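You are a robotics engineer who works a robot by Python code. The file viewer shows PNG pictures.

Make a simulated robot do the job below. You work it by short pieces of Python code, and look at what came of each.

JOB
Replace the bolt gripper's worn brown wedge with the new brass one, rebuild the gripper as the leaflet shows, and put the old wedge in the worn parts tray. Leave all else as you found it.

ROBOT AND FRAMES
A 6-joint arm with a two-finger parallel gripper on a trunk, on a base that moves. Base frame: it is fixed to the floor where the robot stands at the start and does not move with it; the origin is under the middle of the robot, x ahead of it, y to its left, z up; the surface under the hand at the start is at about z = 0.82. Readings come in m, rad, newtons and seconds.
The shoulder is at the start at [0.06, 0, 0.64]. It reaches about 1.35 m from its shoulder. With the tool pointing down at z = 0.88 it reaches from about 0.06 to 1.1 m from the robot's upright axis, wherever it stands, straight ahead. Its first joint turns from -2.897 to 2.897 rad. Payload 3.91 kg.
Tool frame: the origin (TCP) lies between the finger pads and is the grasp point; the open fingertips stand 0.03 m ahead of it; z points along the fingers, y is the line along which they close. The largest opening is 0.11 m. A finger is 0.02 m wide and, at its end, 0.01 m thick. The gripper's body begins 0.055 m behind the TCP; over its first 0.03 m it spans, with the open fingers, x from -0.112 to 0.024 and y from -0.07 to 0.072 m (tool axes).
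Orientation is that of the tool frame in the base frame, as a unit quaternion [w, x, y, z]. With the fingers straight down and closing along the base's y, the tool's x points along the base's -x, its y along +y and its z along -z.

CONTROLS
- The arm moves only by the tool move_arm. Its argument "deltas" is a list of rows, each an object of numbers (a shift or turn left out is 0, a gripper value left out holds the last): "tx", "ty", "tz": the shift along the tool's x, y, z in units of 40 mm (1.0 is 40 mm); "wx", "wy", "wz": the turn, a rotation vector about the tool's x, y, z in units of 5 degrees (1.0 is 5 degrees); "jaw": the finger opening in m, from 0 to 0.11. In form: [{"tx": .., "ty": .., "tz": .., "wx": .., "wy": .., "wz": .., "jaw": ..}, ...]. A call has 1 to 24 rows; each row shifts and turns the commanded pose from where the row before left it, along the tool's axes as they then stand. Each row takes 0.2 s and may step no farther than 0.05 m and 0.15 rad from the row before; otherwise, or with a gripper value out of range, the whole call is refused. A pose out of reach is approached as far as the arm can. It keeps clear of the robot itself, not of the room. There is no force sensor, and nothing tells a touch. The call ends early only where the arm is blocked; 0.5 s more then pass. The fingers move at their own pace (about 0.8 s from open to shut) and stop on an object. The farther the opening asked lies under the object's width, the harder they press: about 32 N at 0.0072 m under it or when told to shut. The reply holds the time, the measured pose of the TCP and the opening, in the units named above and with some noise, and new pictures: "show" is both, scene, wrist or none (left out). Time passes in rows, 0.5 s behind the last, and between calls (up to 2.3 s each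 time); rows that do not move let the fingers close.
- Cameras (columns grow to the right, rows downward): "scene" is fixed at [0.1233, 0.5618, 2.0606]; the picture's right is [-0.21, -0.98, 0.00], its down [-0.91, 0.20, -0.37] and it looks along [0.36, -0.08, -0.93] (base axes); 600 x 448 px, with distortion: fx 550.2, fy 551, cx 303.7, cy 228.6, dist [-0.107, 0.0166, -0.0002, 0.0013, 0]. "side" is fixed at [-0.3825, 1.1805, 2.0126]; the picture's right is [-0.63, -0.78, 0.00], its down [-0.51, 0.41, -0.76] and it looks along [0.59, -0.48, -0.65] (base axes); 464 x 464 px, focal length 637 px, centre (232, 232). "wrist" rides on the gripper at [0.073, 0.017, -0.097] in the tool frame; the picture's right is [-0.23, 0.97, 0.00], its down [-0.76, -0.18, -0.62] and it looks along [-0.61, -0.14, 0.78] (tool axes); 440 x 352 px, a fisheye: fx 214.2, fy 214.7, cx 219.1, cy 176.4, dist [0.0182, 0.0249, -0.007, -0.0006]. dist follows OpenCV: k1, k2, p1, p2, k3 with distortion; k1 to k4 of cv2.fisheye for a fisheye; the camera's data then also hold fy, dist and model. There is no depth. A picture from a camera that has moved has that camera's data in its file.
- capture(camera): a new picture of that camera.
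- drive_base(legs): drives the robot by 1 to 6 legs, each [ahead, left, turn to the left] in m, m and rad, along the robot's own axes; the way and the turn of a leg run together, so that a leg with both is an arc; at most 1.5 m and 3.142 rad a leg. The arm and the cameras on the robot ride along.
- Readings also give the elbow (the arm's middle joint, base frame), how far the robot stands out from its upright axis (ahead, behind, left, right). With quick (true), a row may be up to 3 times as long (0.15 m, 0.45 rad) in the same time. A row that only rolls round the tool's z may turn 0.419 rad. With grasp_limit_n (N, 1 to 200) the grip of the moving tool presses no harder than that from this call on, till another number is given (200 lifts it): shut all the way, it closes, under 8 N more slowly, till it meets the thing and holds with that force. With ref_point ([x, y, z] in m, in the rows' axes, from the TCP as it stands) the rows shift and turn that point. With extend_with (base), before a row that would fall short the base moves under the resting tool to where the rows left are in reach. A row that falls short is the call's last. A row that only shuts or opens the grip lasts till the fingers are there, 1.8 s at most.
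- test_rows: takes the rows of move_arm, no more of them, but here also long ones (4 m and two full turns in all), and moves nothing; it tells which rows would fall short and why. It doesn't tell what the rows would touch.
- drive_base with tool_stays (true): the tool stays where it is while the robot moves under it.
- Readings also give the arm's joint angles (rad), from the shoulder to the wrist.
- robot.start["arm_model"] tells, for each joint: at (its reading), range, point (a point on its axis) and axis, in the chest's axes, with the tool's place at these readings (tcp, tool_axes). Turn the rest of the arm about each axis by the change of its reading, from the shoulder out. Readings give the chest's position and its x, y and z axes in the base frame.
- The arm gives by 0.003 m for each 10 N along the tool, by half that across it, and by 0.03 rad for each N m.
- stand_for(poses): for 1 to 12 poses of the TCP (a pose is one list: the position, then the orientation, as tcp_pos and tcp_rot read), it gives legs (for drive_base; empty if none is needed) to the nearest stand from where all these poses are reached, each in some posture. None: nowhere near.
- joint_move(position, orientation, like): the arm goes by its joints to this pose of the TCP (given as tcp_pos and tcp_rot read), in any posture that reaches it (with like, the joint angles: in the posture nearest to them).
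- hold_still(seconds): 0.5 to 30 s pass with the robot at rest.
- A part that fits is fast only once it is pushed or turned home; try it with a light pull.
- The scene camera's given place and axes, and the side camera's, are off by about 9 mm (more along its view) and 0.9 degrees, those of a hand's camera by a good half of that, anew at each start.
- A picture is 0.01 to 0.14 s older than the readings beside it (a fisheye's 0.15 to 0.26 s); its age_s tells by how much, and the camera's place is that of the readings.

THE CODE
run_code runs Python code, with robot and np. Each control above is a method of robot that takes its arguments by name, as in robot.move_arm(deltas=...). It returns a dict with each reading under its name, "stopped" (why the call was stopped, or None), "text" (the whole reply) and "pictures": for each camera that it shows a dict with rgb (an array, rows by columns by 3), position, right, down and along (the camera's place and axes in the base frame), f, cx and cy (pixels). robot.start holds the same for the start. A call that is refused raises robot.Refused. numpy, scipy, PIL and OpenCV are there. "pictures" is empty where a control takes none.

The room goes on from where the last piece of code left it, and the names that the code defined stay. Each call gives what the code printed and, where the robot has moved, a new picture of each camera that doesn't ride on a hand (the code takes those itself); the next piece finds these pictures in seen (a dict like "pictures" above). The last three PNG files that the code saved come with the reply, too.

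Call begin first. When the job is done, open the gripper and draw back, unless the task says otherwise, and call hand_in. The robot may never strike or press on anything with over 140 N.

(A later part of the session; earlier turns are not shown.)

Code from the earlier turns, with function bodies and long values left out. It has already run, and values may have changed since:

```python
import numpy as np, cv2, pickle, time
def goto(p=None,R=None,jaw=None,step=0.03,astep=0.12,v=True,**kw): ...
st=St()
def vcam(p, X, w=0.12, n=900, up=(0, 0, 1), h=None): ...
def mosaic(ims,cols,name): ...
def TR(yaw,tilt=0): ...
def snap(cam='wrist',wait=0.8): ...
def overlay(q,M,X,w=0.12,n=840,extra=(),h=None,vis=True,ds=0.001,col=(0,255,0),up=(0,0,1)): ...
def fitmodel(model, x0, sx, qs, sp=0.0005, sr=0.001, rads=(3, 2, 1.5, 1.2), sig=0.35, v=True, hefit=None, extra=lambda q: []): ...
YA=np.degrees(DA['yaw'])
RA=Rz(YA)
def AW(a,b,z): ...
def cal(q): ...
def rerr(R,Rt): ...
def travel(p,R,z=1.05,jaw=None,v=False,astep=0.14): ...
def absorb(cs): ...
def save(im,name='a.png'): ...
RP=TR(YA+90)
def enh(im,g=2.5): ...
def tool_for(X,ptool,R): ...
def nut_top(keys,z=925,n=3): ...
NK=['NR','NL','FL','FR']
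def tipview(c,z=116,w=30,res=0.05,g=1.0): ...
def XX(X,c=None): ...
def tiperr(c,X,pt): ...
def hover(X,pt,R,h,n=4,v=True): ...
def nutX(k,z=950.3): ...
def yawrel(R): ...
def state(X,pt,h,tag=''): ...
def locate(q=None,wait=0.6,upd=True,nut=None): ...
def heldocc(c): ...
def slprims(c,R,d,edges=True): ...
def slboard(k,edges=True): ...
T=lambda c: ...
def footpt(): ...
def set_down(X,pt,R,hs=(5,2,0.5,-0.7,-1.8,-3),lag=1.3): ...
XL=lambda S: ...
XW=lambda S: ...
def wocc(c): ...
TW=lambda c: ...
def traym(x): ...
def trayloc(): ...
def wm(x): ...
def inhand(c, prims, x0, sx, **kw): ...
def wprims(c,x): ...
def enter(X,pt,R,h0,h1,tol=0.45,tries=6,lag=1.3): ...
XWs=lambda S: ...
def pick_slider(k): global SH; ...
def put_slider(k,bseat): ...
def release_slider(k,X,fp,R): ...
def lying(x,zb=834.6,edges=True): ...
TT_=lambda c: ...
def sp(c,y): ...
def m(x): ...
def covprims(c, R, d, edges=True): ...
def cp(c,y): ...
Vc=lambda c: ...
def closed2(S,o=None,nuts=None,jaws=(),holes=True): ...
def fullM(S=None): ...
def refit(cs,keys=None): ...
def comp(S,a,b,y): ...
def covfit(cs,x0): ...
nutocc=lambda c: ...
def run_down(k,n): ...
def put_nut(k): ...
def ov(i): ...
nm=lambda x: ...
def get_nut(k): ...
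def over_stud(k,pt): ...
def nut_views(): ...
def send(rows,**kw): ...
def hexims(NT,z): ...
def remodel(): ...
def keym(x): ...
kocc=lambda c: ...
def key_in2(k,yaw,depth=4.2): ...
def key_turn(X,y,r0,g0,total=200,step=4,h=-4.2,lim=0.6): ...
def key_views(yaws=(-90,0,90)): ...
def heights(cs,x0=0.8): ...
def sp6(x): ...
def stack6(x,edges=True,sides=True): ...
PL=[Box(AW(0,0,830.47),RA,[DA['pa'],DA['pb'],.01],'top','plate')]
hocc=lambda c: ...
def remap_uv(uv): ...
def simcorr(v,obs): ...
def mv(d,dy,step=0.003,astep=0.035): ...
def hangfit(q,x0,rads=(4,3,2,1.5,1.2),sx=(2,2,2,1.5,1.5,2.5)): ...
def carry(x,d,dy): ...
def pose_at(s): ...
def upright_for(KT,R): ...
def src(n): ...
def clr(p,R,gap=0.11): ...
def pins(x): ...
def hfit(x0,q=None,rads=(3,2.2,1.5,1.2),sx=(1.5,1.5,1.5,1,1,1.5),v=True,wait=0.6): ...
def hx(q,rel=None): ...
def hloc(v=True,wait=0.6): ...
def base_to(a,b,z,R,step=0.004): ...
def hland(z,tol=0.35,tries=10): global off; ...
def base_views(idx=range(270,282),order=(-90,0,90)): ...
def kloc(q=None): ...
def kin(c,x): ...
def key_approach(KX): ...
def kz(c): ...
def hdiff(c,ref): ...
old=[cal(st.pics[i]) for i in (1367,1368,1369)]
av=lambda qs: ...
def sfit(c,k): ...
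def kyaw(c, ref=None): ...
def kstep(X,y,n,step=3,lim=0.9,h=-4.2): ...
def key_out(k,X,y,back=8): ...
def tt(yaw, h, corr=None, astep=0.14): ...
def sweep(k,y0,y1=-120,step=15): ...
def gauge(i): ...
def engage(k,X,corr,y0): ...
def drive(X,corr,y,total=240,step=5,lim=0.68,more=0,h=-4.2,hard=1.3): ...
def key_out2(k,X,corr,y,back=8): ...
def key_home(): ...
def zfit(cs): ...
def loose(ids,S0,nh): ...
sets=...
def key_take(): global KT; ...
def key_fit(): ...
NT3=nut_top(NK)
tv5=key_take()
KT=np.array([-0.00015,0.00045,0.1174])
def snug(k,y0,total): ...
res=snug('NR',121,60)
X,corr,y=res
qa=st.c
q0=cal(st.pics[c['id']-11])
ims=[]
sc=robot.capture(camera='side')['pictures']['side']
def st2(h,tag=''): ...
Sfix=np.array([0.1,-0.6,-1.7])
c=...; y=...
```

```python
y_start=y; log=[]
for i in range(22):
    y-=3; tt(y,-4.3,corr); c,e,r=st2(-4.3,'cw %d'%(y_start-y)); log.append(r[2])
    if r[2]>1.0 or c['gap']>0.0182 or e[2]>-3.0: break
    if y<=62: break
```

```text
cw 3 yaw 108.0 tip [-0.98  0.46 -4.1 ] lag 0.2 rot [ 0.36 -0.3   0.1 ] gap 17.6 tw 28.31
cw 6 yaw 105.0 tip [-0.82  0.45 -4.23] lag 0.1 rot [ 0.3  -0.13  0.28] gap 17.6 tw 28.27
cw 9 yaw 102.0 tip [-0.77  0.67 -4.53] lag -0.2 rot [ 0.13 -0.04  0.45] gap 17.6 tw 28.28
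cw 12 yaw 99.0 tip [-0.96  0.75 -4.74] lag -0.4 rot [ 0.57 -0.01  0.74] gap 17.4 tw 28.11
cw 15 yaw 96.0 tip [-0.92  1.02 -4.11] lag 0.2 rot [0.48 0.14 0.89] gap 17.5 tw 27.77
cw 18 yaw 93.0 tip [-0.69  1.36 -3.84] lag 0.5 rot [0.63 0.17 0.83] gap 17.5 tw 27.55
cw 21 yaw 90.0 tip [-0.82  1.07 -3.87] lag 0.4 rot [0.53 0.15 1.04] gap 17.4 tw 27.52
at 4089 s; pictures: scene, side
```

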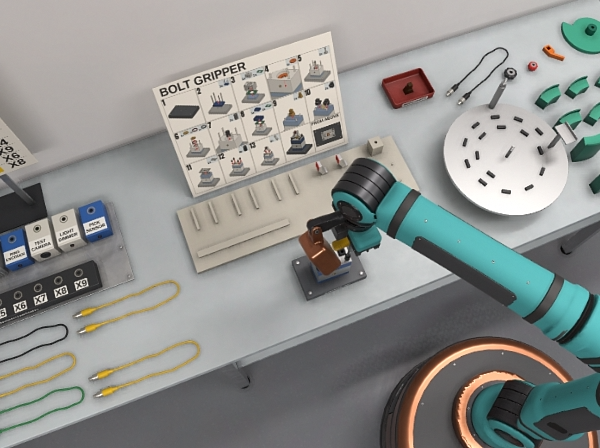

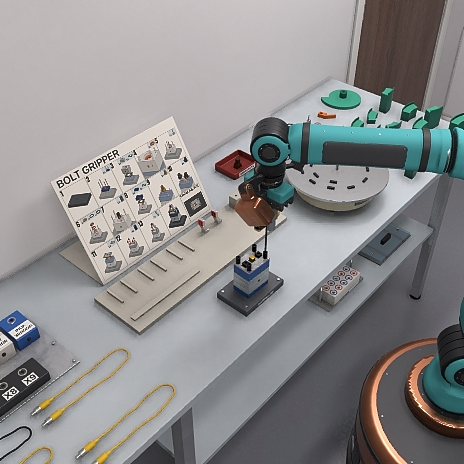

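```python
def unwind(y,rfree,h=-4.2,nmax=8):
    for i in range(nmax):
        y+=3; tt(y,h,corr); c,e,r=st2(h,'back')
        if r[2]<rfree+0.12: break
    return y
def out3(k,y):
    c=st.c; z0=sfit(c,k)[0]; h=tiperr(c,X,KT)[2]; wig=0
    while h<2.5:
        h1=h+1.4; tt(y,h1,corr); c,e,r=st2(h1,'up'); dz,x=sfit(c,k); print('    stack dz %.2f'%(dz-z0),x.round(1))
        if e[2]-h1<-1.8 or dz-z0>1.6:
            wig+=1
            if wig>4: tt(y,min(h,e[2]),corr); print('STUCK'); return y,False
            d=(3,-6,8,-10)[wig-1]; y+=d; tt(y,h,corr); c,e,r=st2(h,'wiggle'); continue
        h=h1
    tt(y,6,corr); c,e,r=st2(6,'out'); dz,x=sfit(c,k); print('    stack dz %.2f'%(dz-z0),x.round(1))
    return y,(dz-z0)<1.8
y=unwind(y,-0.1); y,ok=out3('NR',y); print(ok)
```

```text
back yaw 93.0 tip [-0.87  0.78 -4.42] lag -0.2 rot [0.23 0.12 0.7 ] gap 17.3 tw 28.24
back yaw 96.0 tip [-0.84  0.84 -4.1 ] lag 0.1 rot [0.4  0.14 0.54] gap 17.0 tw 28.42
back yaw 99.0 tip [-0.85  0.39 -4.59] lag -0.4 rot [0.41 0.21 0.39] gap 17.0 tw 28.32
back yaw 102.0 tip [-0.76  0.67 -4.14] lag 0.1 rot [0.26 0.21 0.29] gap 17.0 tw 28.22
back yaw 105.0 tip [-0.85  0.5  -3.9 ] lag 0.3 rot [0.27 0.13 0.1 ] gap 17.0 tw 28.22
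back yaw 108.0 tip [-0.89  0.52 -4.63] lag -0.4 rot [ 0.48  0.02 -0.05] gap 17.0 tw 28.3
up yaw 108.0 tip [-0.86  0.35 -4.52] lag -1.3 rot [ 0.33  0.11 -0.06] gap 17.0 tw 28.32
    stack dz -0.02 [ -0.1  -0.9 840.   -0.2   0.   -1.3]
up yaw 108.0 tip [-0.92  0.52 -2.85] lag -1.0 rot [ 0.2   0.11 -0.07] gap 17.0 tw 28.34
    stack dz -0.38 [  0.   -0.7 839.7  -0.4  -0.1  -1.3]
up yaw 108.0 tip [-0.93  0.63 -2.34] lag -1.9 rot [ 0.14  0.09 -0.08] gap 17.0 tw 28.37
    stack dz -0.35 [  0.   -0.7 839.7  -0.3  -0.2  -1.2]
wiggle yaw 111.0 tip [-0.98  0.67 -1.82] lag 0.0 rot [-0.07  0.14 -0.07] gap 17.0 tw 28.39
up yaw 111.0 tip [-1.11  1.02 -1.37] lag -0.9 rot [-0.01  0.16 -0.07] gap 17.0 tw 28.42
    stack dz -0.04 [  0.1  -0.9 840.   -0.2   0.   -1.8]
up yaw 111.0 tip [-1.54  0.48  0.25] lag -0.7 rot [ 0.05  0.2  -0.08] gap 17.0 tw 28.43
    stack dz -0.40 [  0.2  -0.7 839.6  -0.3  -0.1  -1.8]
up yaw 111.0 tip [-1.09  0.76  2.54] lag 0.2 rot [ 0.06  0.24 -0.09] gap 17.0 tw 28.48
    stack dz -0.12 [  0.1  -0.8 839.9  -0.2   0.   -1.9]
up yaw 111.0 tip [-2.33  1.14  4.19] lag 0.4 rot [-0.02  0.16 -0.08] gap 17.0 tw 28.53
    stack dz -0.42 [  0.2  -0.7 839.6  -0.3  -0.1  -1.8]
out yaw 111.0 tip [-2.07  0.43  5.78] lag -0.2 rot [ 0.03  0.16 -0.1 ] gap 17.0 tw 28.51
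    stack dz -0.54 [  0.1  -0.6 839.5  -0.3  -0.   -1.8]
True
at 4107 s; pictures: scene, side
```

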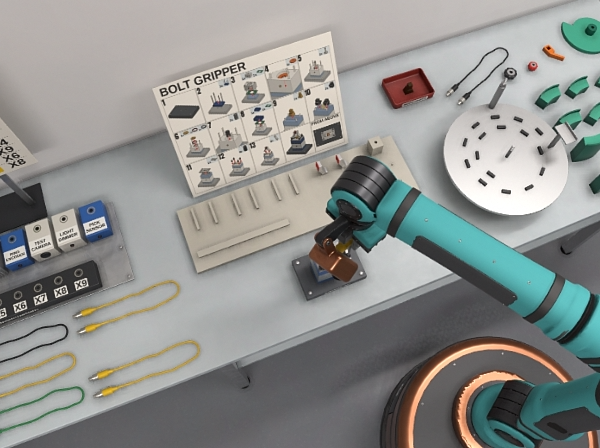

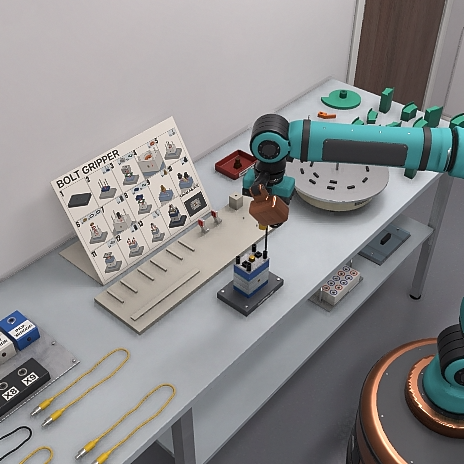

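```python
goto(st.p+[0,0,0.008],v=False,step=0.004); c,e,r=st2(14,'clear'); print(sfit(c,'NR'))
def tipcheck():
    travel(AW(85,0,1085),RP,z=1.085); st.S=Sfix.copy(); st.M=fullM(); t=[cal(snap(wait=0.6)) for i in range(3)]
    mosaic([cv2.resize(av(q),(600,600)) for q in (old,tv5,t)],3,'a.png'); return t
tv6=tipcheck(); print(tv6[-1]['gap'],hdiff(tv6[-1],tv5[-1]))
```

```text
clear yaw 111.0 tip [-1.06  0.22 13.26] lag -0.7 rot [ 0.06  0.23 -0.07] gap 17.0 tw 28.53
(np.float64(-0.6200000000000045), array([  0.1036,  -0.9024, 839.8047,  -0.1444,   0.013 ,  -1.9207]))
0.017 (255, 3228)
at 4112 s; pictures: scene, side, a.png
```

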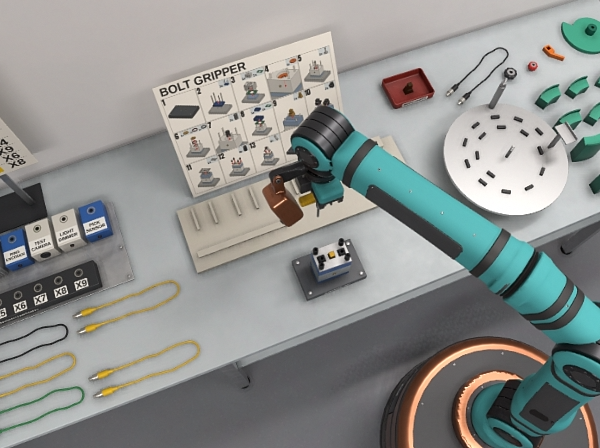

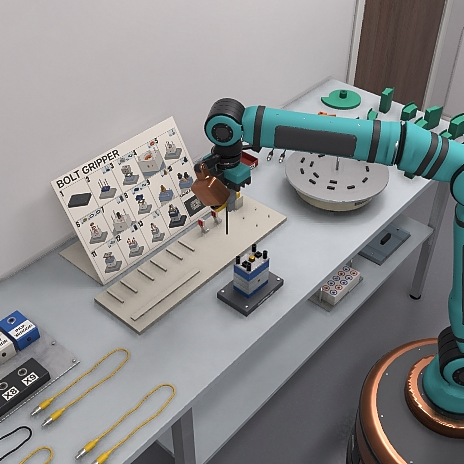

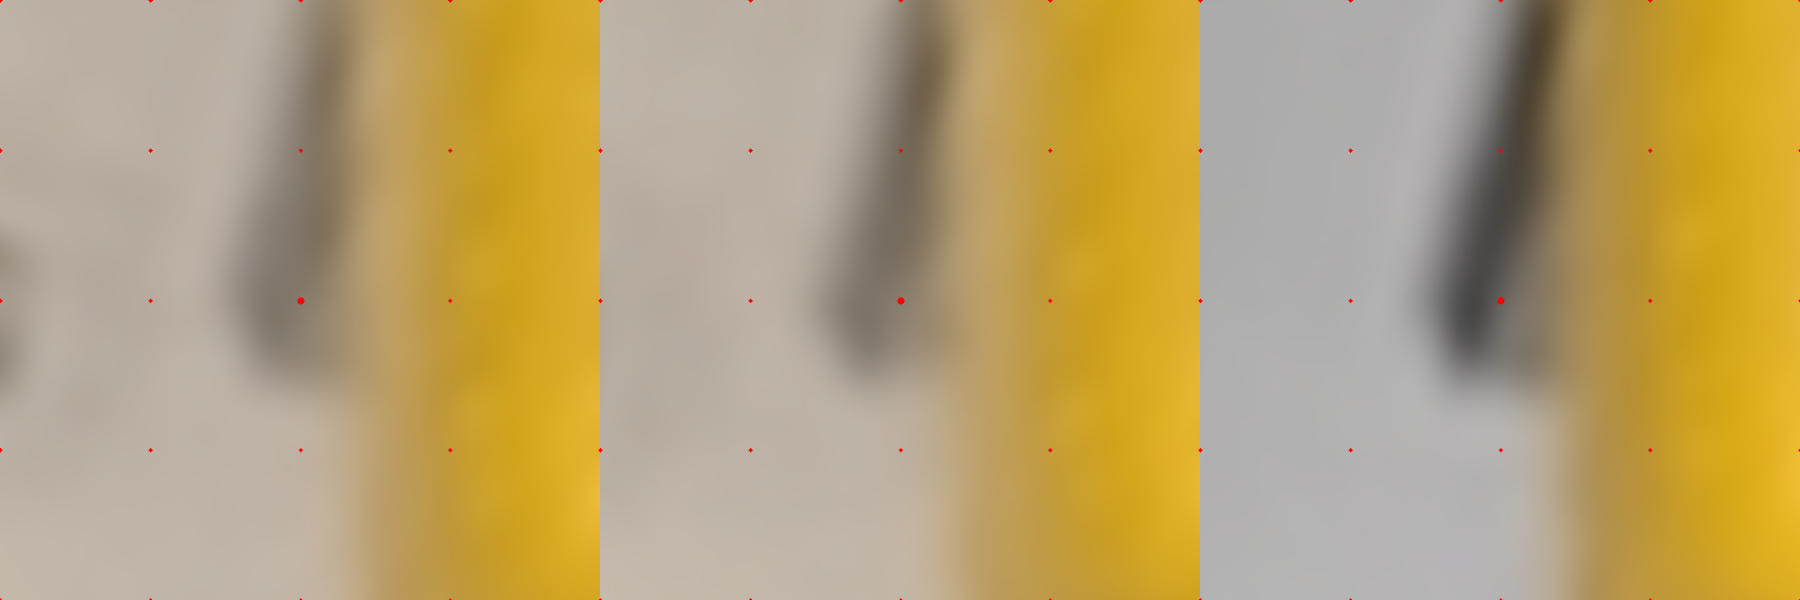

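```python
KT=np.array([0.0,0.0003,0.1174])
def seat(k,y0):
    global X,corr,Sfix
    st.S=Sfix.copy(); st.M=fullM()
    X=nutX(k,950.3+st.nh[k]-0.58); R=TR(YA+y0)
    travel(tool_for(XX(X),KT,R)+[0,0,0.012],R,z=1.085); c=hover(X,KT,R,6,3); st.h=6; Sfix=c['S'].copy(); st.X0=XX(X,c)
    corr=lambda y:np.array([-0.012,0.005,0,0])*(y0-y)
    for attempt in range(3):
        for i in range(12):
            tt(y0,2.8,corr); tt(y0,1.3,corr); c=locate(); e=tiperr(c,X,KT)-[0,0,1.3]
            if np.hypot(*e[:2])<0.4: break
            st.p=st.p+RA@(e*[0.4,0.4,0.3])/1000
        print('land(%d)'%(i+1),e.round(2),c['S'].round(2)); y=y0; rf=(RA.T@rerr(c['tR'],st.R))[2]
        tt(y,-1.5,corr); c,e,r=st2(-1.5,'entry')
        if e[2]>0.0: tt(y,3,corr); continue
        tt(y,-3.8,corr); c,e,r=st2(-3.8,'push'); d=-3
        for i in range(24):
            if e[2]<-3.0 or e[2]>0.1: break
            if r[2]>rf+0.3: d=3
            elif r[2]<rf-0.3: d=-3
            y+=d; tt(y,-3.8,corr); c,e,r=st2(-3.8,'seek')
        if e[2]<-3.0: tt(y,-4.3,corr); return y,rf
        print('no seat'); return None,rf
    return None,rf
def firm(y,rf,maxturn=90):
    y0=y; hi=0
    while y>y0-maxturn:
        y-=3; tt(y,-4.3,corr); c,e,r=st2(-4.3,'cw %d'%(y0-y))
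        if r[2]>rf+1.02 or c['gap']>0.0182 or e[2]>-3.0: break
    return y
y,rf=seat('FL',166); print(y,rf)
if y is not None: y_in=y; y=firm(y,rf,60)
```

```text
hover mean [ 0.27 -1.43 -0.25] sd [0.24 0.43 0.28] rot [-0.11 -0.19 -0.4 ] 900 [0.2  0.2  0.21] S [ 0.15 -0.28 -1.45]
land(4) [0.2  0.17 0.06] [ 0.07 -0.29 -1.59]
entry yaw 166.0 tip [ 0.08  0.27 -1.11] lag 0.4 rot [-0.15 -0.16 -0.41] gap 17.0 tw 29.05
push yaw 166.0 tip [-0.61 -0.05 -3.2 ] lag 0.6 rot [-0.02  0.17 -0.36] gap 17.0 tw 29.11
166 -0.42
cw 3 yaw 163.0 tip [-0.6   0.04 -3.04] lag 1.3 rot [ 0.09  0.21 -0.11] gap 17.0 tw 29.16
cw 6 yaw 160.0 tip [-0.65  0.03 -3.24] lag 1.1 rot [ 0.3   0.16 -0.08] gap 17.0 tw 29.15
cw 9 yaw 157.0 tip [-0.68  0.11 -3.28] lag 1.0 rot [0.14 0.21 0.16] gap 17.0 tw 29.17
cw 12 yaw 154.0 tip [-0.71  0.1  -3.44] lag 0.9 rot [0.08 0.29 0.04] gap 17.0 tw 29.32
cw 15 yaw 151.0 tip [-0.8   0.17 -3.57] lag 0.7 rot [ 0.15 -0.05 -0.04] gap 17.0 tw 29.23
cw 18 yaw 148.0 tip [-0.7   0.19 -3.47] lag 0.8 rot [0.06 0.06 0.28] gap 17.0 tw 29.25
cw 21 yaw 145.0 tip [-0.61  0.32 -3.55] lag 0.7 rot [0.12 0.11 0.2 ] gap 17.0 tw 29.2
cw 24 yaw 142.0 tip [ 0.04  0.24 -3.4 ] lag 0.9 rot [0.21 0.18 0.27] gap 17.2 tw 28.87
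cw 27 yaw 139.0 tip [ 0.45 -0.06 -3.37] lag 0.9 rot [0.03 0.01 0.7 ] gap 17.2 tw 28.52
at 4141 s; pictures: scene, side
```

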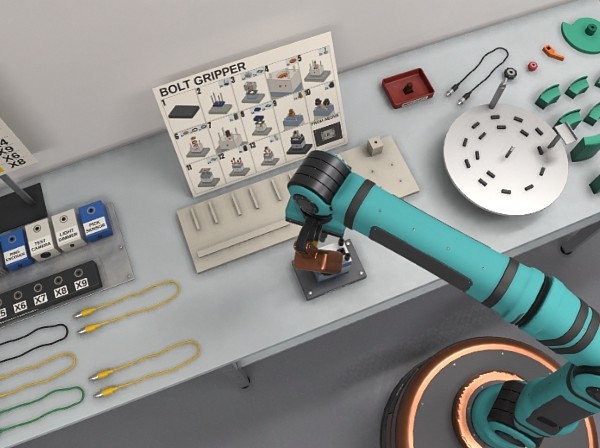

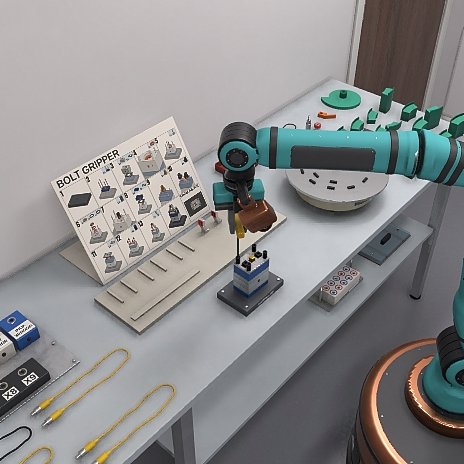

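```python
for i in range(2):
    y-=2; tt(y,-4.3,corr); c,e,r=st2(-4.3,'cw %d'%(y_in-y))
    if r[2]>rf+1.0 or c['gap']>0.018: break
y_end=y
y=unwind(y,rf,nmax=9); print('unwound',y-y_end,'net',y_in-y)
```

```text
cw 29 yaw 137.0 tip [ 0.56  0.06 -3.85] lag 0.4 rot [ 0.11 -0.27  0.57] gap 17.3 tw 28.38
cw 31 yaw 135.0 tip [ 0.63 -0.32 -3.62] lag 0.7 rot [-0.09 -0.24  0.65] gap 17.3 tw 28.33
back yaw 138.0 tip [ 0.57 -0.2  -3.61] lag 0.6 rot [-0.03 -0.29  0.29] gap 17.2 tw 28.82
back yaw 141.0 tip [ 0.47 -0.05 -3.82] lag 0.4 rot [ 0.09 -0.33  0.26] gap 17.2 tw 28.98
back yaw 144.0 tip [ 0.53  0.01 -3.56] lag 0.6 rot [ 0.15 -0.28 -0.11] gap 17.1 tw 29.01
back yaw 147.0 tip [ 0.47 -0.05 -3.59] lag 0.6 rot [ 0.5  -0.07 -0.15] gap 17.1 tw 29.04
back yaw 150.0 tip [ 0.6  -0.02 -3.78] lag 0.4 rot [ 0.04 -0.21 -0.33] gap 17.1 tw 29.16
unwound 15 net 16
at 4150 s; pictures: scene, side
```

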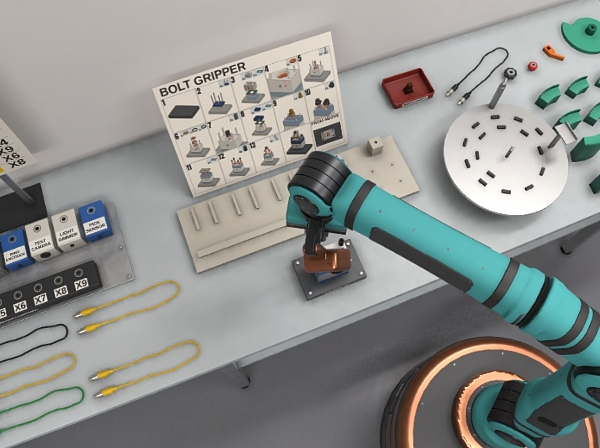

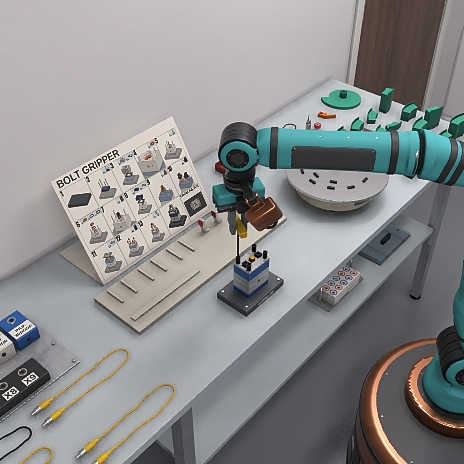

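```python
y,ok=out3('FL',y+1); print(ok)
if ok:
    goto(st.p+[0,0,0.008],v=False,step=0.004); c,e,r=st2(14,'clear'); print(sfit(c,'FL'))
    y,rf=seat('NL',163); print(y,rf)
    if y is not None: y_in=y; y=firm(y,rf,75)
```

```text
up yaw 151.0 tip [ 0.58 -0.03 -2.35] lag 0.0 rot [-0.18 -0.09 -0.32] gap 17.1 tw 29.17
    stack dz 0.51 [  0.2  -0.5 840.7  -0.1  -0.1  -1.5]
up yaw 151.0 tip [0.43 0.54 0.03] lag 1.0 rot [ 0.   -0.12 -0.32] gap 17.1 tw 29.12
    stack dz 0.17 [  0.1  -0.5 840.4  -0.1   0.1  -1.4]
up yaw 151.0 tip [0.3  0.86 1.25] lag 0.8 rot [-0.03 -0.16 -0.33] gap 17.1 tw 29.14
    stack dz 0.22 [  0.3  -0.5 840.4  -0.2  -0.1  -1.5]
up yaw 151.0 tip [0.57 0.43 1.76] lag -0.1 rot [-0.06 -0.2  -0.32] gap 17.1 tw 29.19
    stack dz 0.09 [  0.2  -0.5 840.4  -0.2   0.   -1.4]
up yaw 151.0 tip [0.51 0.66 3.33] lag 0.1 rot [ 0.04 -0.14 -0.33] gap 17.1 tw 29.18
    stack dz 0.13 [  0.4  -0.6 840.3  -0.1  -0.1  -1.4]
out yaw 151.0 tip [1.47 0.65 6.  ] lag -0.0 rot [-0.04 -0.1  -0.33] gap 17.1 tw 29.14
    stack dz 0.03 [  0.   -0.5 840.3  -0.3   0.   -1.6]
True
clear yaw 151.0 tip [ 0.13  0.64 14.43] lag 0.4 rot [-0.05 -0.11 -0.33] gap 17.1 tw 29.14
(np.float64(-0.04000000000007731), array([  0.2225,  -0.3163, 840.4894,  -0.1803,  -0.2089,  -1.5461]))
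hover mean [0.46 0.38 0.27] sd [0.37 0.52 0.65] rot [-0.02 -0.22 -0.25] 1078 [0.2 0.2 0.2] S [-0.18 -0.41 -1.51]
land(5) [-0.02  0.26 -0.26] [-0.16 -0.35 -1.64]
entry yaw 163.0 tip [ 0.03  0.44 -1.29] lag 0.2 rot [-0.02 -0.22 -0.26] gap 17.1 tw 29.13
push yaw 163.0 tip [ 0.52  0.12 -4.44] lag -0.6 rot [-0.21 -0.27 -0.29] gap 17.1 tw 29.14
163 -0.24
cw 3 yaw 160.0 tip [ 0.58  0.05 -4.81] lag -0.5 rot [-0.04 -0.43 -0.11] gap 17.1 tw 29.14
cw 6 yaw 157.0 tip [ 0.57  0.02 -4.9 ] lag -0.6 rot [ 0.05 -0.03 -0.11] gap 17.1 tw 29.13
cw 9 yaw 154.0 tip [ 0.84  0.08 -4.64] lag -0.3 rot [ 0.19 -0.25  0.25] gap 17.1 tw 29.2
cw 12 yaw 151.0 tip [ 0.82  0.05 -4.78] lag -0.5 rot [ 0.11 -0.32  0.3 ] gap 17.1 tw 29.15
cw 15 yaw 148.0 tip [ 0.98  0.03 -4.9 ] lag -0.6 rot [ 0.11 -0.2   0.45] gap 17.1 tw 29.19
cw 18 yaw 145.0 tip [ 1.28  0.12 -4.66] lag -0.4 rot [ 0.13 -0.35  0.2 ] gap 17.3 tw 28.93
cw 21 yaw 142.0 tip [ 1.21 -0.18 -4.46] lag -0.2 rot [ 0.02 -0.43  0.34] gap 17.3 tw 29.09
cw 24 yaw 139.0 tip [ 1.43 -0.12 -4.32] lag -0.0 rot [-0.12 -0.29  0.52] gap 17.3 tw 28.98
cw 27 yaw 136.0 tip [ 1.4  -0.11 -4.32] lag -0.0 rot [-0.23 -0.32  0.41] gap 17.3 tw 28.86
cw 30 yaw 133.0 tip [ 1.25 -0.24 -4.25] lag 0.1 rot [-0.04 -0.33  0.26] gap 17.3 tw 28.88
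cw 33 yaw 130.0 tip [ 1.16 -0.28 -4.57] lag -0.3 rot [-0.12 -0.2   0.2 ] gap 17.3 tw 28.74
cw 36 yaw 127.0 tip [ 1.19 -0.26 -4.34] lag -0.0 rot [ 0.25 -0.09  0.42] gap 17.3 tw 28.74
cw 39 yaw 124.0 tip [ 1.02 -0.29 -4.39] lag -0.1 rot [-0.09 -0.37  0.49] gap 17.3 tw 28.72
cw 42 yaw 121.0 tip [ 1.28 -0.34 -4.28] lag 0.0 rot [ 0.05 -0.19  0.48] gap 17.3 tw 28.25
cw 45 yaw 118.0 tip [ 1.04 -0.39 -4.57] lag -0.3 rot [-0.15 -0.23  0.6 ] gap 17.4 tw 27.92
cw 48 yaw 115.0 tip [ 0.97 -0.63 -4.54] lag -0.2 rot [-0.16 -0.44  0.16] gap 17.4 tw 27.96
cw 51 yaw 112.0 tip [ 0.81 -0.3  -4.51] lag -0.2 rot [ 0.02 -0.17 -0.21] gap 17.2 tw 27.97
cw 54 yaw 109.0 tip [ 0.53 -0.57 -4.26] lag 0.0 rot [-0.18 -0.1  -0.32] gap 17.1 tw 28.28
cw 57 yaw 106.0 tip [ 0.37  0.03 -4.42] lag -0.1 rot [ 0.17 -0.16 -0.51] gap 17.1 tw 28.59
cw 60 yaw 103.0 tip [ 0.88  0.22 -3.88] lag 0.4 rot [ 0.09 -0.29 -0.58] gap 17.1 tw 29.17
cw 63 yaw 100.0 tip [ 0.03  0.33 -4.15] lag 0.1 rot [ 0.16 -0.05 -0.6 ] gap 17.0 tw 29.2
cw 66 yaw 97.0 tip [ 0.65  0.38 -3.72] lag 0.6 rot [ 0.09 -0.2  -0.73] gap 17.0 tw 29.38
cw 69 yaw 94.0 tip [ 0.56  0.22 -4.09] lag 0.2 rot [ 0.16  0.   -0.6 ] gap 17.0 tw 29.42
cw 72 yaw 91.0 tip [ 0.31  0.2  -4.36] lag -0.1 rot [ 0.3  -0.16 -0.44] gap 17.0 tw 29.49
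cw 75 yaw 88.0 tip [ 0.47  0.25 -4.79] lag -0.5 rot [ 0.11  0.   -0.29] gap 17.0 tw 29.5
at 4206 s; pictures: scene, side
```

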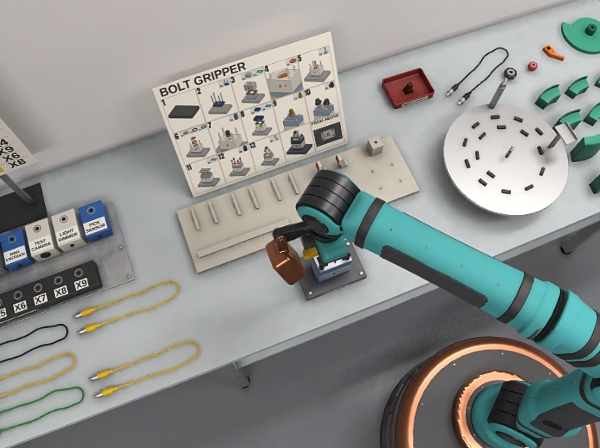

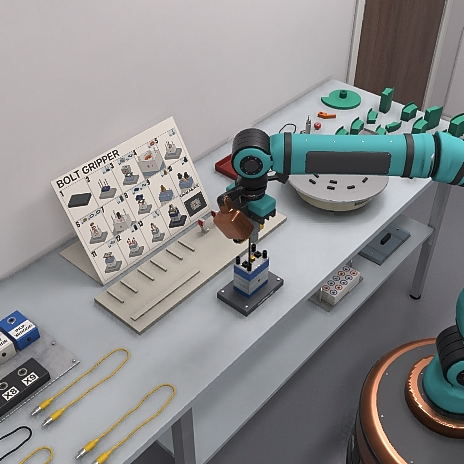

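```python
for yy in (85,82):
    y=yy; tt(y,-4.3,corr); c,e,r=st2(-4.3,'match')
y,ok=out3('NL',y); print(ok)
if ok:
    goto(st.p+[0,0,0.008],v=False,step=0.004); c,e,r=st2(14,'clear'); print(sfit(c,'NL'))
    tv7=tipcheck()
```

```text
match yaw 85.0 tip [ 0.47  0.1  -5.37] lag -1.1 rot [ 0.36 -0.14 -0.53] gap 17.0 tw 29.5
match yaw 82.0 tip [ 0.62  0.05 -5.19] lag -0.9 rot [ 0.28 -0.09 -0.36] gap 17.0 tw 29.5
up yaw 82.0 tip [ 0.65  0.06 -5.16] lag -1.4 rot [ 0.3  -0.11 -0.35] gap 17.0 tw 29.5
    stack dz 0.00 [  1.3  -0.7 840.2  -0.3  -0.4   0.2]
up yaw 82.0 tip [ 0.69  0.07 -2.74] lag -0.4 rot [ 0.07 -0.4  -0.36] gap 17.0 tw 29.48
    stack dz 0.20 [  1.3  -0.6 840.4  -0.3  -0.3   0.1]
up yaw 82.0 tip [ 1.23  0.4  -1.2 ] lag -0.2 rot [ 0.12 -0.51 -0.35] gap 17.0 tw 29.44
    stack dz 0.21 [  1.2  -0.5 840.4  -0.2  -0.3   0.3]
up yaw 82.0 tip [ 1.49 -0.03  0.52] lag 0.1 rot [ 0.1  -0.5  -0.34] gap 17.0 tw 29.39
    stack dz -0.02 [  1.3  -0.7 840.2  -0.4  -0.4   0.4]
up yaw 82.0 tip [ 1.09 -0.66  2.  ] lag 0.2 rot [ 0.13 -0.49 -0.36] gap 17.0 tw 29.38
    stack dz 0.35 [  1.4  -0.6 840.6  -0.3  -0.4   0.2]
up yaw 82.0 tip [2.15 0.16 3.27] lag 0.1 rot [ 0.14 -0.55 -0.36] gap 17.0 tw 29.4
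    stack dz -0.15 [  1.3  -0.7 840.1  -0.3  -0.3   0.1]
out yaw 82.0 tip [ 2.35 -0.44  6.16] lag 0.2 rot [ 0.08 -0.54 -0.33] gap 17.0 tw 29.38
    stack dz -0.15 [  1.3  -0.7 840.1  -0.4  -0.3   0.2]
True
clear yaw 82.0 tip [ 1.08 -0.45 13.95] lag -0.0 rot [ 0.1  -0.54 -0.36] gap 17.0 tw 29.33
(np.float64(-0.2700000000000955), array([  1.2895,  -0.7065, 840.5863,  -0.3896,  -0.4622,   0.1547]))
at 4222 s; pictures: scene, side, a.png
```

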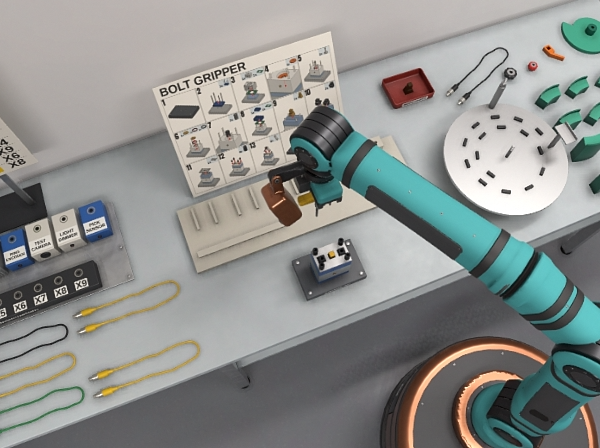

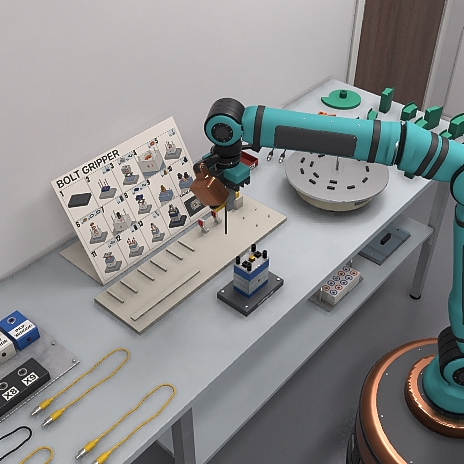

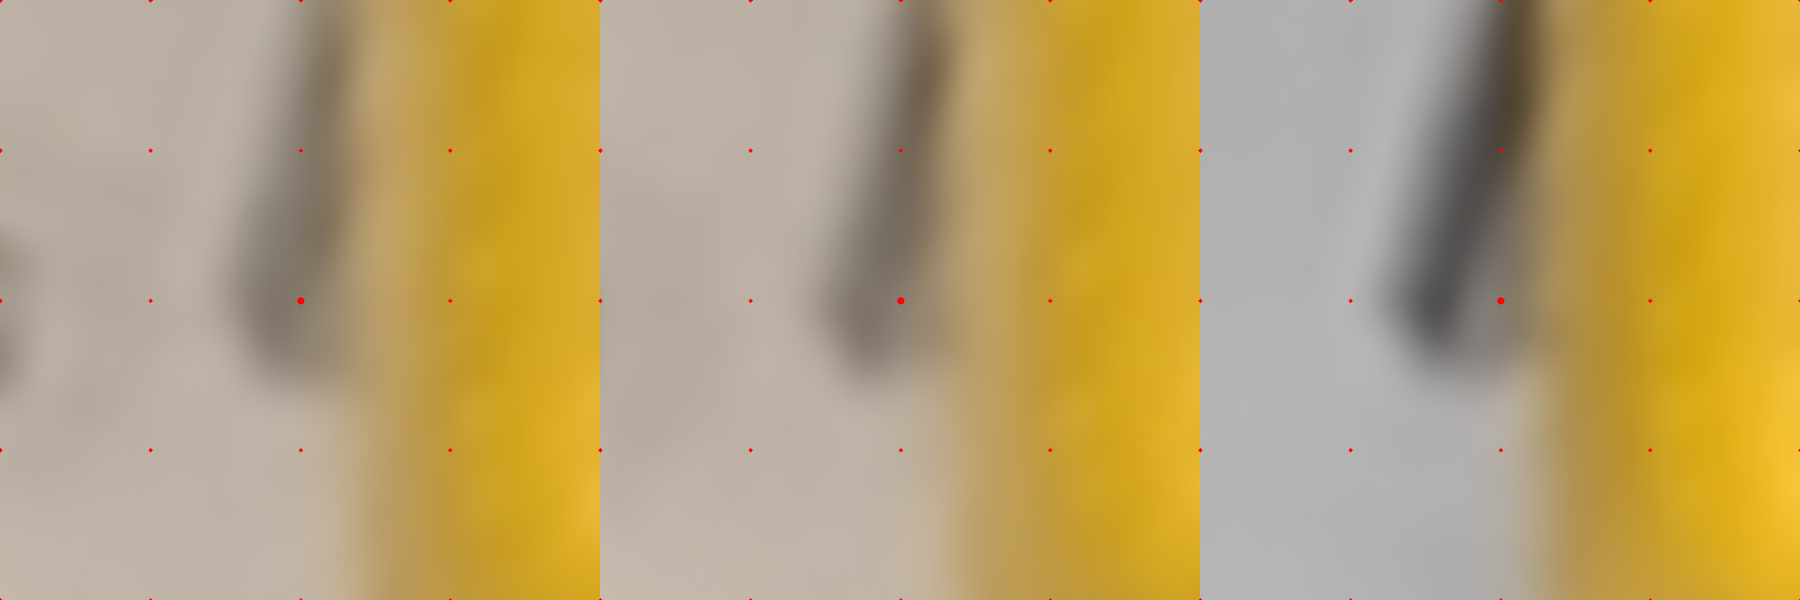

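```python
KT=np.array([-0.0002,0.0014,0.1174]); Sfix=np.array([0.8,-0.5,0.0])
def test_nut(k,y0):
    y,rf=seat(k,y0); print(y,rf)
    if y is None: return None
    for rep_ in range(3):
        y_in=y; y=firm(y,rf,21); y_end=y; y=unwind(y,rf,nmax=9); print('unwound',y-y_end,'net',y_in-y)
        if y_in-y<=4: break
    y,ok=out3(k,y+1); print(ok)
    if ok: goto(st.p+[0,0,0.008],v=False,step=0.004); c,e,r=st2(14,'clear'); print(sfit(c,k))
    return ok
ok=test_nut('NL',142)
```

```text
hover mean [ 0.88  0.43 -0.34] sd [0.27 0.33 0.48] rot [ 0.2  -0.12 -0.2 ] 1387 [0.18 0.2  0.17] S [-0.34 -0.52 -0.57]
land(3) [-0.02  0.23  0.58] [-0.21 -0.62 -0.63]
entry yaw 142.0 tip [-0.46 -0.21 -2.22] lag -0.7 rot [ 0.19 -0.09 -0.22] gap 17.0 tw 29.57
push yaw 142.0 tip [-0.37 -0.19 -3.55] lag 0.3 rot [ 0.01 -0.26 -0.21] gap 17.0 tw 29.58
142 -0.2
cw 3 yaw 139.0 tip [-0.57  0.04 -3.96] lag 0.3 rot [-0.13 -0.17 -0.05] gap 17.0 tw 29.62
cw 6 yaw 136.0 tip [-0.53  0.06 -3.81] lag 0.5 rot [-0.12 -0.27 -0.2 ] gap 17.0 tw 29.63
cw 9 yaw 133.0 tip [-0.5   0.05 -3.93] lag 0.4 rot [-0.14  0.01  0.01] gap 17.0 tw 29.61
cw 12 yaw 130.0 tip [ 0.1   0.34 -3.91] lag 0.4 rot [ 0.38 -0.19 -0.03] gap 17.0 tw 29.42
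cw 15 yaw 127.0 tip [ 0.01  0.1  -3.92] lag 0.4 rot [ 0.52 -0.16  0.42] gap 17.0 tw 29.08
cw 18 yaw 124.0 tip [-0.05 -0.5  -3.76] lag 0.5 rot [-0.07 -0.19  0.51] gap 17.5 tw 28.61
cw 21 yaw 121.0 tip [ 0.15 -0.68 -3.95] lag 0.3 rot [-0.16 -0.17  0.73] gap 17.6 tw 28.23
back yaw 124.0 tip [ 0.5  -0.64 -3.43] lag 0.8 rot [-0.08 -0.17  0.35] gap 17.5 tw 28.85
back yaw 127.0 tip [ 0.3  -0.78 -3.76] lag 0.4 rot [-0.07 -0.23  0.01] gap 17.5 tw 28.97
back yaw 130.0 tip [ 0.44 -0.67 -3.67] lag 0.5 rot [-0.04  0.08 -0.26] gap 17.5 tw 28.98
unwound 9 net 12
cw 3 yaw 127.0 tip [ 0.59 -0.62 -3.78] lag 0.5 rot [-0.01 -0.04  0.09] gap 17.5 tw 28.94
cw 6 yaw 124.0 tip [ 0.8  -0.64 -3.99] lag 0.3 rot [ 0.15 -0.25  0.51] gap 17.5 tw 28.85
cw 9 yaw 121.0 tip [ 0.37 -0.76 -3.79] lag 0.5 rot [-0.16 -0.2   0.63] gap 17.6 tw 28.32
cw 12 yaw 118.0 tip [ 0.16 -0.68 -3.72] lag 0.6 rot [-0.03 -0.33  0.52] gap 17.6 tw 28.01
cw 15 yaw 115.0 tip [-0.3  -0.62 -4.06] lag 0.2 rot [-0.04 -0.17  0.65] gap 17.3 tw 27.96
cw 18 yaw 112.0 tip [ 0.05  0.04 -3.4 ] lag 0.9 rot [ 0.12 -0.3   0.44] gap 17.5 tw 27.96
cw 21 yaw 109.0 tip [-0.74 -0.49 -3.82] lag 0.5 rot [-0.05 -0.03  0.14] gap 17.4 tw 28.25
back yaw 112.0 tip [-0.25 -0.92 -3.88] lag 0.3 rot [-0.15 -0.31 -0.42] gap 17.4 tw 29.1
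unwound 3 net 18
cw 3 yaw 109.0 tip [-0.3  -0.7  -3.97] lag 0.3 rot [-0.17 -0.1  -0.09] gap 16.9 tw 28.8
cw 6 yaw 106.0 tip [-0.48 -0.7  -3.92] lag 0.4 rot [ 0.04 -0.03 -0.33] gap 17.3 tw 28.71
cw 9 yaw 103.0 tip [-0.24 -0.92 -3.6 ] lag 0.7 rot [-0.06 -0.07 -0.68] gap 17.3 tw 29.18
cw 12 yaw 100.0 tip [-0.56 -1.14 -3.76] lag 0.5 rot [-0.01  0.19 -0.5 ] gap 17.3 tw 29.38
cw 15 yaw 97.0 tip [-0.69 -1.06 -3.8 ] lag 0.5 rot [-0.05  0.07 -0.38] gap 17.3 tw 29.48
cw 18 yaw 94.0 tip [-0.39 -0.69 -3.95] lag 0.3 rot [-0.16 -0.15 -0.51] gap 17.3 tw 29.54
cw 21 yaw 91.0 tip [-0.61 -0.77 -4.14] lag 0.2 rot [ 0.06  0.03 -0.06] gap 17.3 tw 29.52
back yaw 94.0 tip [-0.37 -0.75 -3.88] lag 0.3 rot [ 0.03  0.05 -0.68] gap 17.3 tw 29.48
unwound 3 net 18
up yaw 95.0 tip [-0.29 -1.15 -3.56] lag -1.1 rot [-0.2   0.18 -0.53] gap 17.3 tw 29.46
    stack dz 0.06 [  1.1  -0.9 841.   -0.3  -0.    0.9]
up yaw 95.0 tip [-0.24 -1.03 -3.53] lag -2.5 rot [-0.28  0.11 -0.57] gap 17.3 tw 29.48
    stack dz -0.17 [  1.3  -0.9 840.8  -0.4  -0.    0.9]
wiggle yaw 98.0 tip [-0.56 -1.22 -3.53] lag -1.1 rot [-0.14  0.01 -0.8 ] gap 17.3 tw 29.48
up yaw 98.0 tip [-0.5  -1.21 -3.7 ] lag -2.6 rot [-0.06  0.06 -0.78] gap 17.3 tw 29.52
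    stack dz -0.47 [  1.5  -0.7 840.5  -0.2  -0.3   1.3]
wiggle yaw 92.0 tip [-0.32 -0.56 -3.67] lag -1.2 rot [ 0.02 -0.32 -0.33] gap 17.3 tw 29.53
up yaw 92.0 tip [-0.41 -0.59 -2.8 ] lag -1.7 rot [ 0.1  -0.21 -0.33] gap 17.3 tw 29.53
    stack dz -0.24 [  1.1  -0.3 840.8  -0.3  -0.3  -0.4]
up yaw 92.0 tip [-0.48 -0.63 -1.78] lag -2.1 rot [ 0.15 -0.11 -0.37] gap 17.3 tw 29.57
    stack dz -0.06 [  2.9  -0.4 841.4  -0.3  -1.3  -0.2]
wiggle yaw 100.0 tip [-0.24 -0.57 -1.65] lag -0.6 rot [ 0.06 -0.09 -0.42] gap 17.3 tw 29.43
up yaw 100.0 tip [-0.56 -1.   -1.17] lag -1.5 rot [ 0.07 -0.19 -0.43] gap 17.3 tw 29.38
    stack dz -0.94 [  0.4   0.3 839.9  -0.   -0.1   0.1]
up yaw 100.0 tip [ 0.21 -1.39  0.32] lag -1.4 rot [ 0.03 -0.17 -0.42] gap 17.3 tw 29.41
    stack dz -0.60 [  0.2   0.3 840.1   0.1   0.1  -0. ]
up yaw 100.0 tip [-0.21 -1.91  1.67] lag -1.4 rot [-0.02 -0.18 -0.41] gap 17.3 tw 29.4
    stack dz -0.81 [  0.1   0.3 839.9   0.1   0.1  -0. ]
out yaw 100.0 tip [ 0.43 -1.54  4.72] lag -1.3 rot [-0.01 -0.16 -0.44] gap 17.3 tw 29.4
    stack dz -0.45 [  0.2   0.4 840.3   0.1   0.1   0. ]
True
clear yaw 100.0 tip [ 0.13 -0.97 12.62] lag -1.4 rot [-0.05 -0.16 -0.45] gap 17.3 tw 29.43
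(np.float64(-0.2300000000000182), array([  0.0789,   0.2579, 840.295 ,  -0.1253,   0.1382,  -0.1278]))
at 4285 s; pictures: scene, side
```

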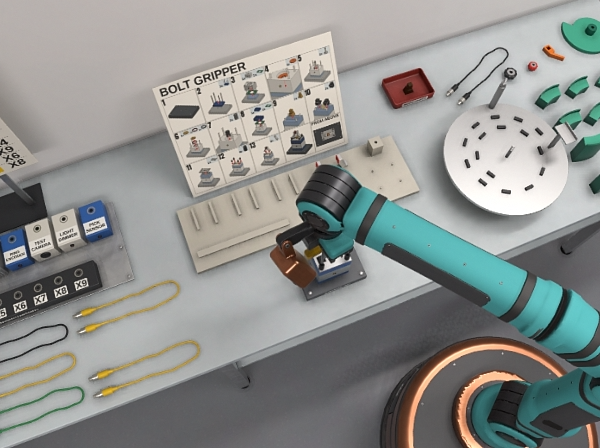

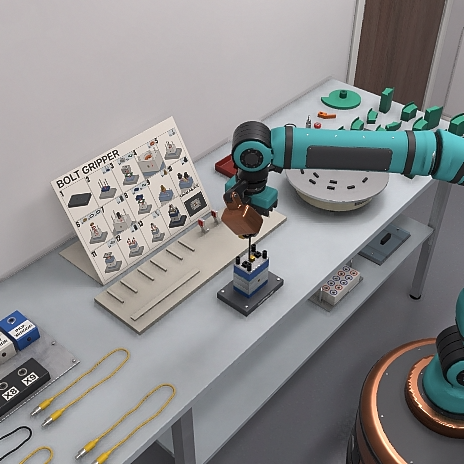

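```python
tv8=tipcheck(); print(tv8[-1]['gap'])
```

```text
0.0173
at 4288 s; pictures: scene, side, a.png
```

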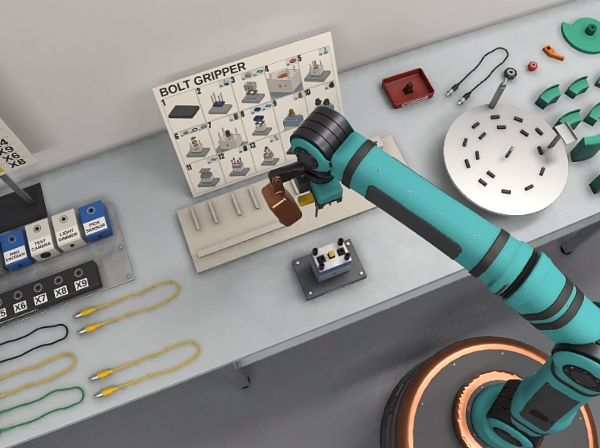

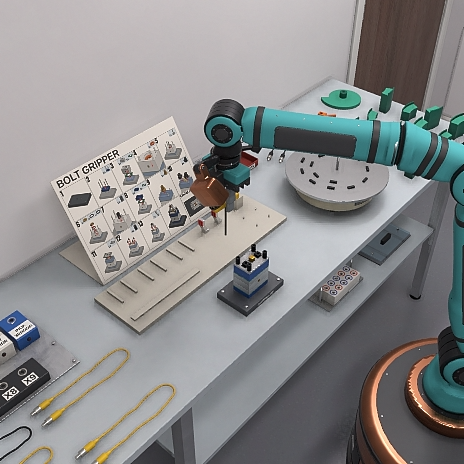

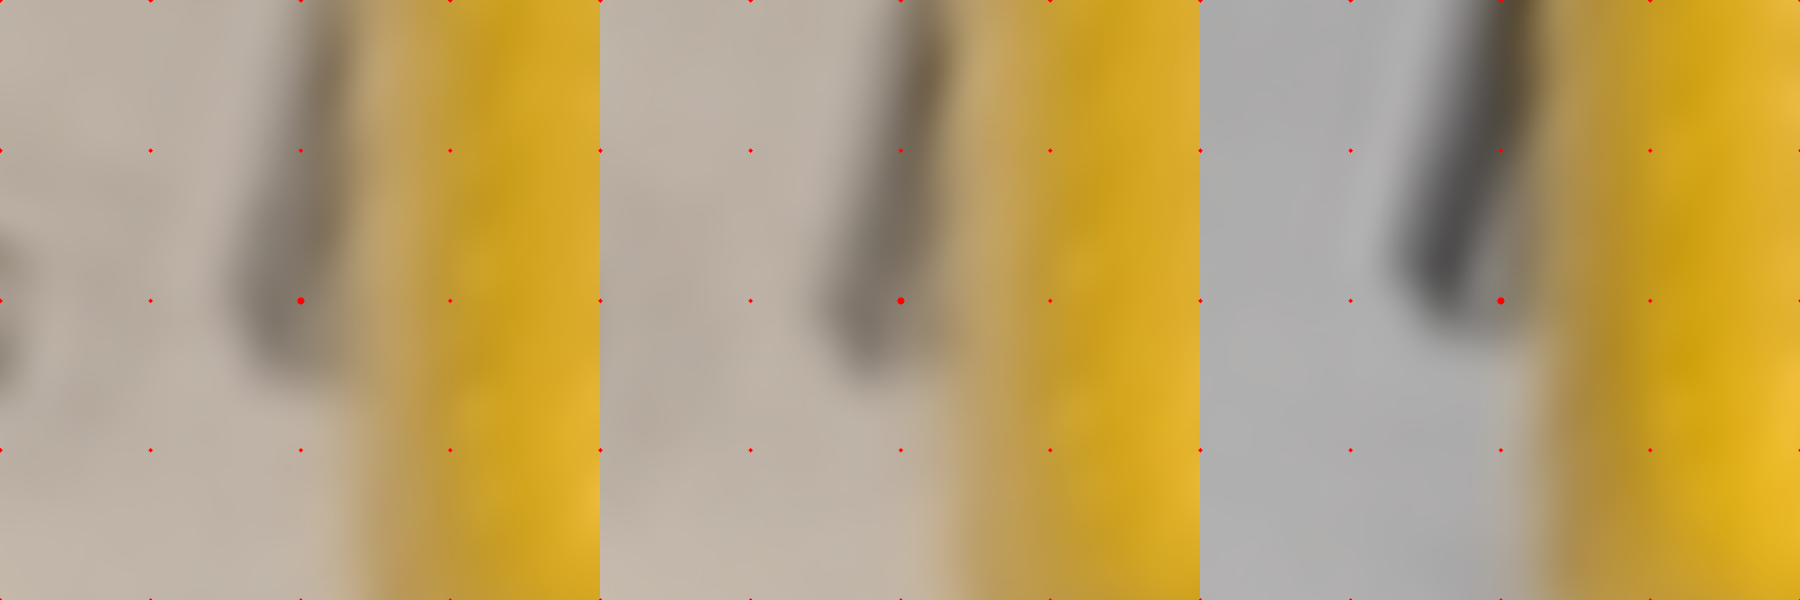

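```python
KT=np.array([-0.0013,0.0012,0.1174])
ok=key_home(); print(ok)
if ok:
    st.S=np.array([0.1,0.2,-0.2]); remodel()
    travel(AW(0,0,1030),RP,z=1.03,jaw=0.11); c=locate(); absorb([c]); print(st.S)
    BV4=base_views(order=(90,0,-90))
    sets['BV4']=loose([q['id'] for q in BV4],st.S.copy(),0.8)
    for k in ('B0','BV3','BV4'): print(k,heights(sets[k])[0])
    NT4=nut_top(NK)
    mosaic(hexims(NT3,950.6)+hexims(NT4,950.6),4,'a.png'); print(st.S)
```

```text
hover mean [-0.82 -0.74 -0.45] sd [0.4  0.88 0.44] rot [ 0.23 -0.39 -0.29] 293 [0.16 0.18 0.23] S [-0.34 -0.52 -0.57]
land(1) [-0.37  0.45  0.75]
h -3 tip [-0.55  0.24 -2.34] lag 0.7 rot [ 0.13 -0.37 -0.2 ] gap 17.3 S [-0.34 -0.52 -0.57]
h -8 tip [-1.16 -0.35 -7.57] lag 0.4 rot [ 0.25 -0.27 -0.31] gap 17.3 S [-0.34 -0.52 -0.57]
h -20 tip [  0.07   1.25 -19.26] lag 0.7 rot [ 0.43  0.01 -0.22] gap 17.3 S [-0.34 -0.52 -0.57]
h -32 tip [ -0.05   0.44 -31.06] lag 0.9 rot [ 0.29 -0.41 -0.2 ] gap 17.3 S [-0.34 -0.52 -0.57]
h -38 tip [  0.1    1.5  -37.57] lag 0.4 rot [ 0.25 -0.32 -0.2 ] gap 17.3 S [-0.34 -0.52 -0.57]
h -40 tip [  0.1    0.41 -39.42] lag 0.6 rot [ 0.26 -0.19 -0.24] gap 17.3 S [-0.34 -0.52 -0.57]
h -41.5 tip [  0.06   0.36 -40.25] lag 1.2 rot [ 0.19 -0.42 -0.25] gap 17.3 S [-0.34 -0.52 -0.57]
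True
[0.3222 0.2677 0.2029]
B0 [ -0.09   0.08   0.21 932.03   0.11  -0.09   0.12   0.88   0.9    0.74   0.76]
BV3 [ -0.24  -0.67  -1.75 932.02   0.39  -0.33  -1.45   0.88   0.92   0.76   0.72]
BV4 [  0.12  -0.02   0.05 931.95   0.69   0.29   0.23   0.86   0.86   0.73   0.72]
[-0.0265  0.6227  0.4682]
at 4380 s; pictures: scene, side, a.png
```

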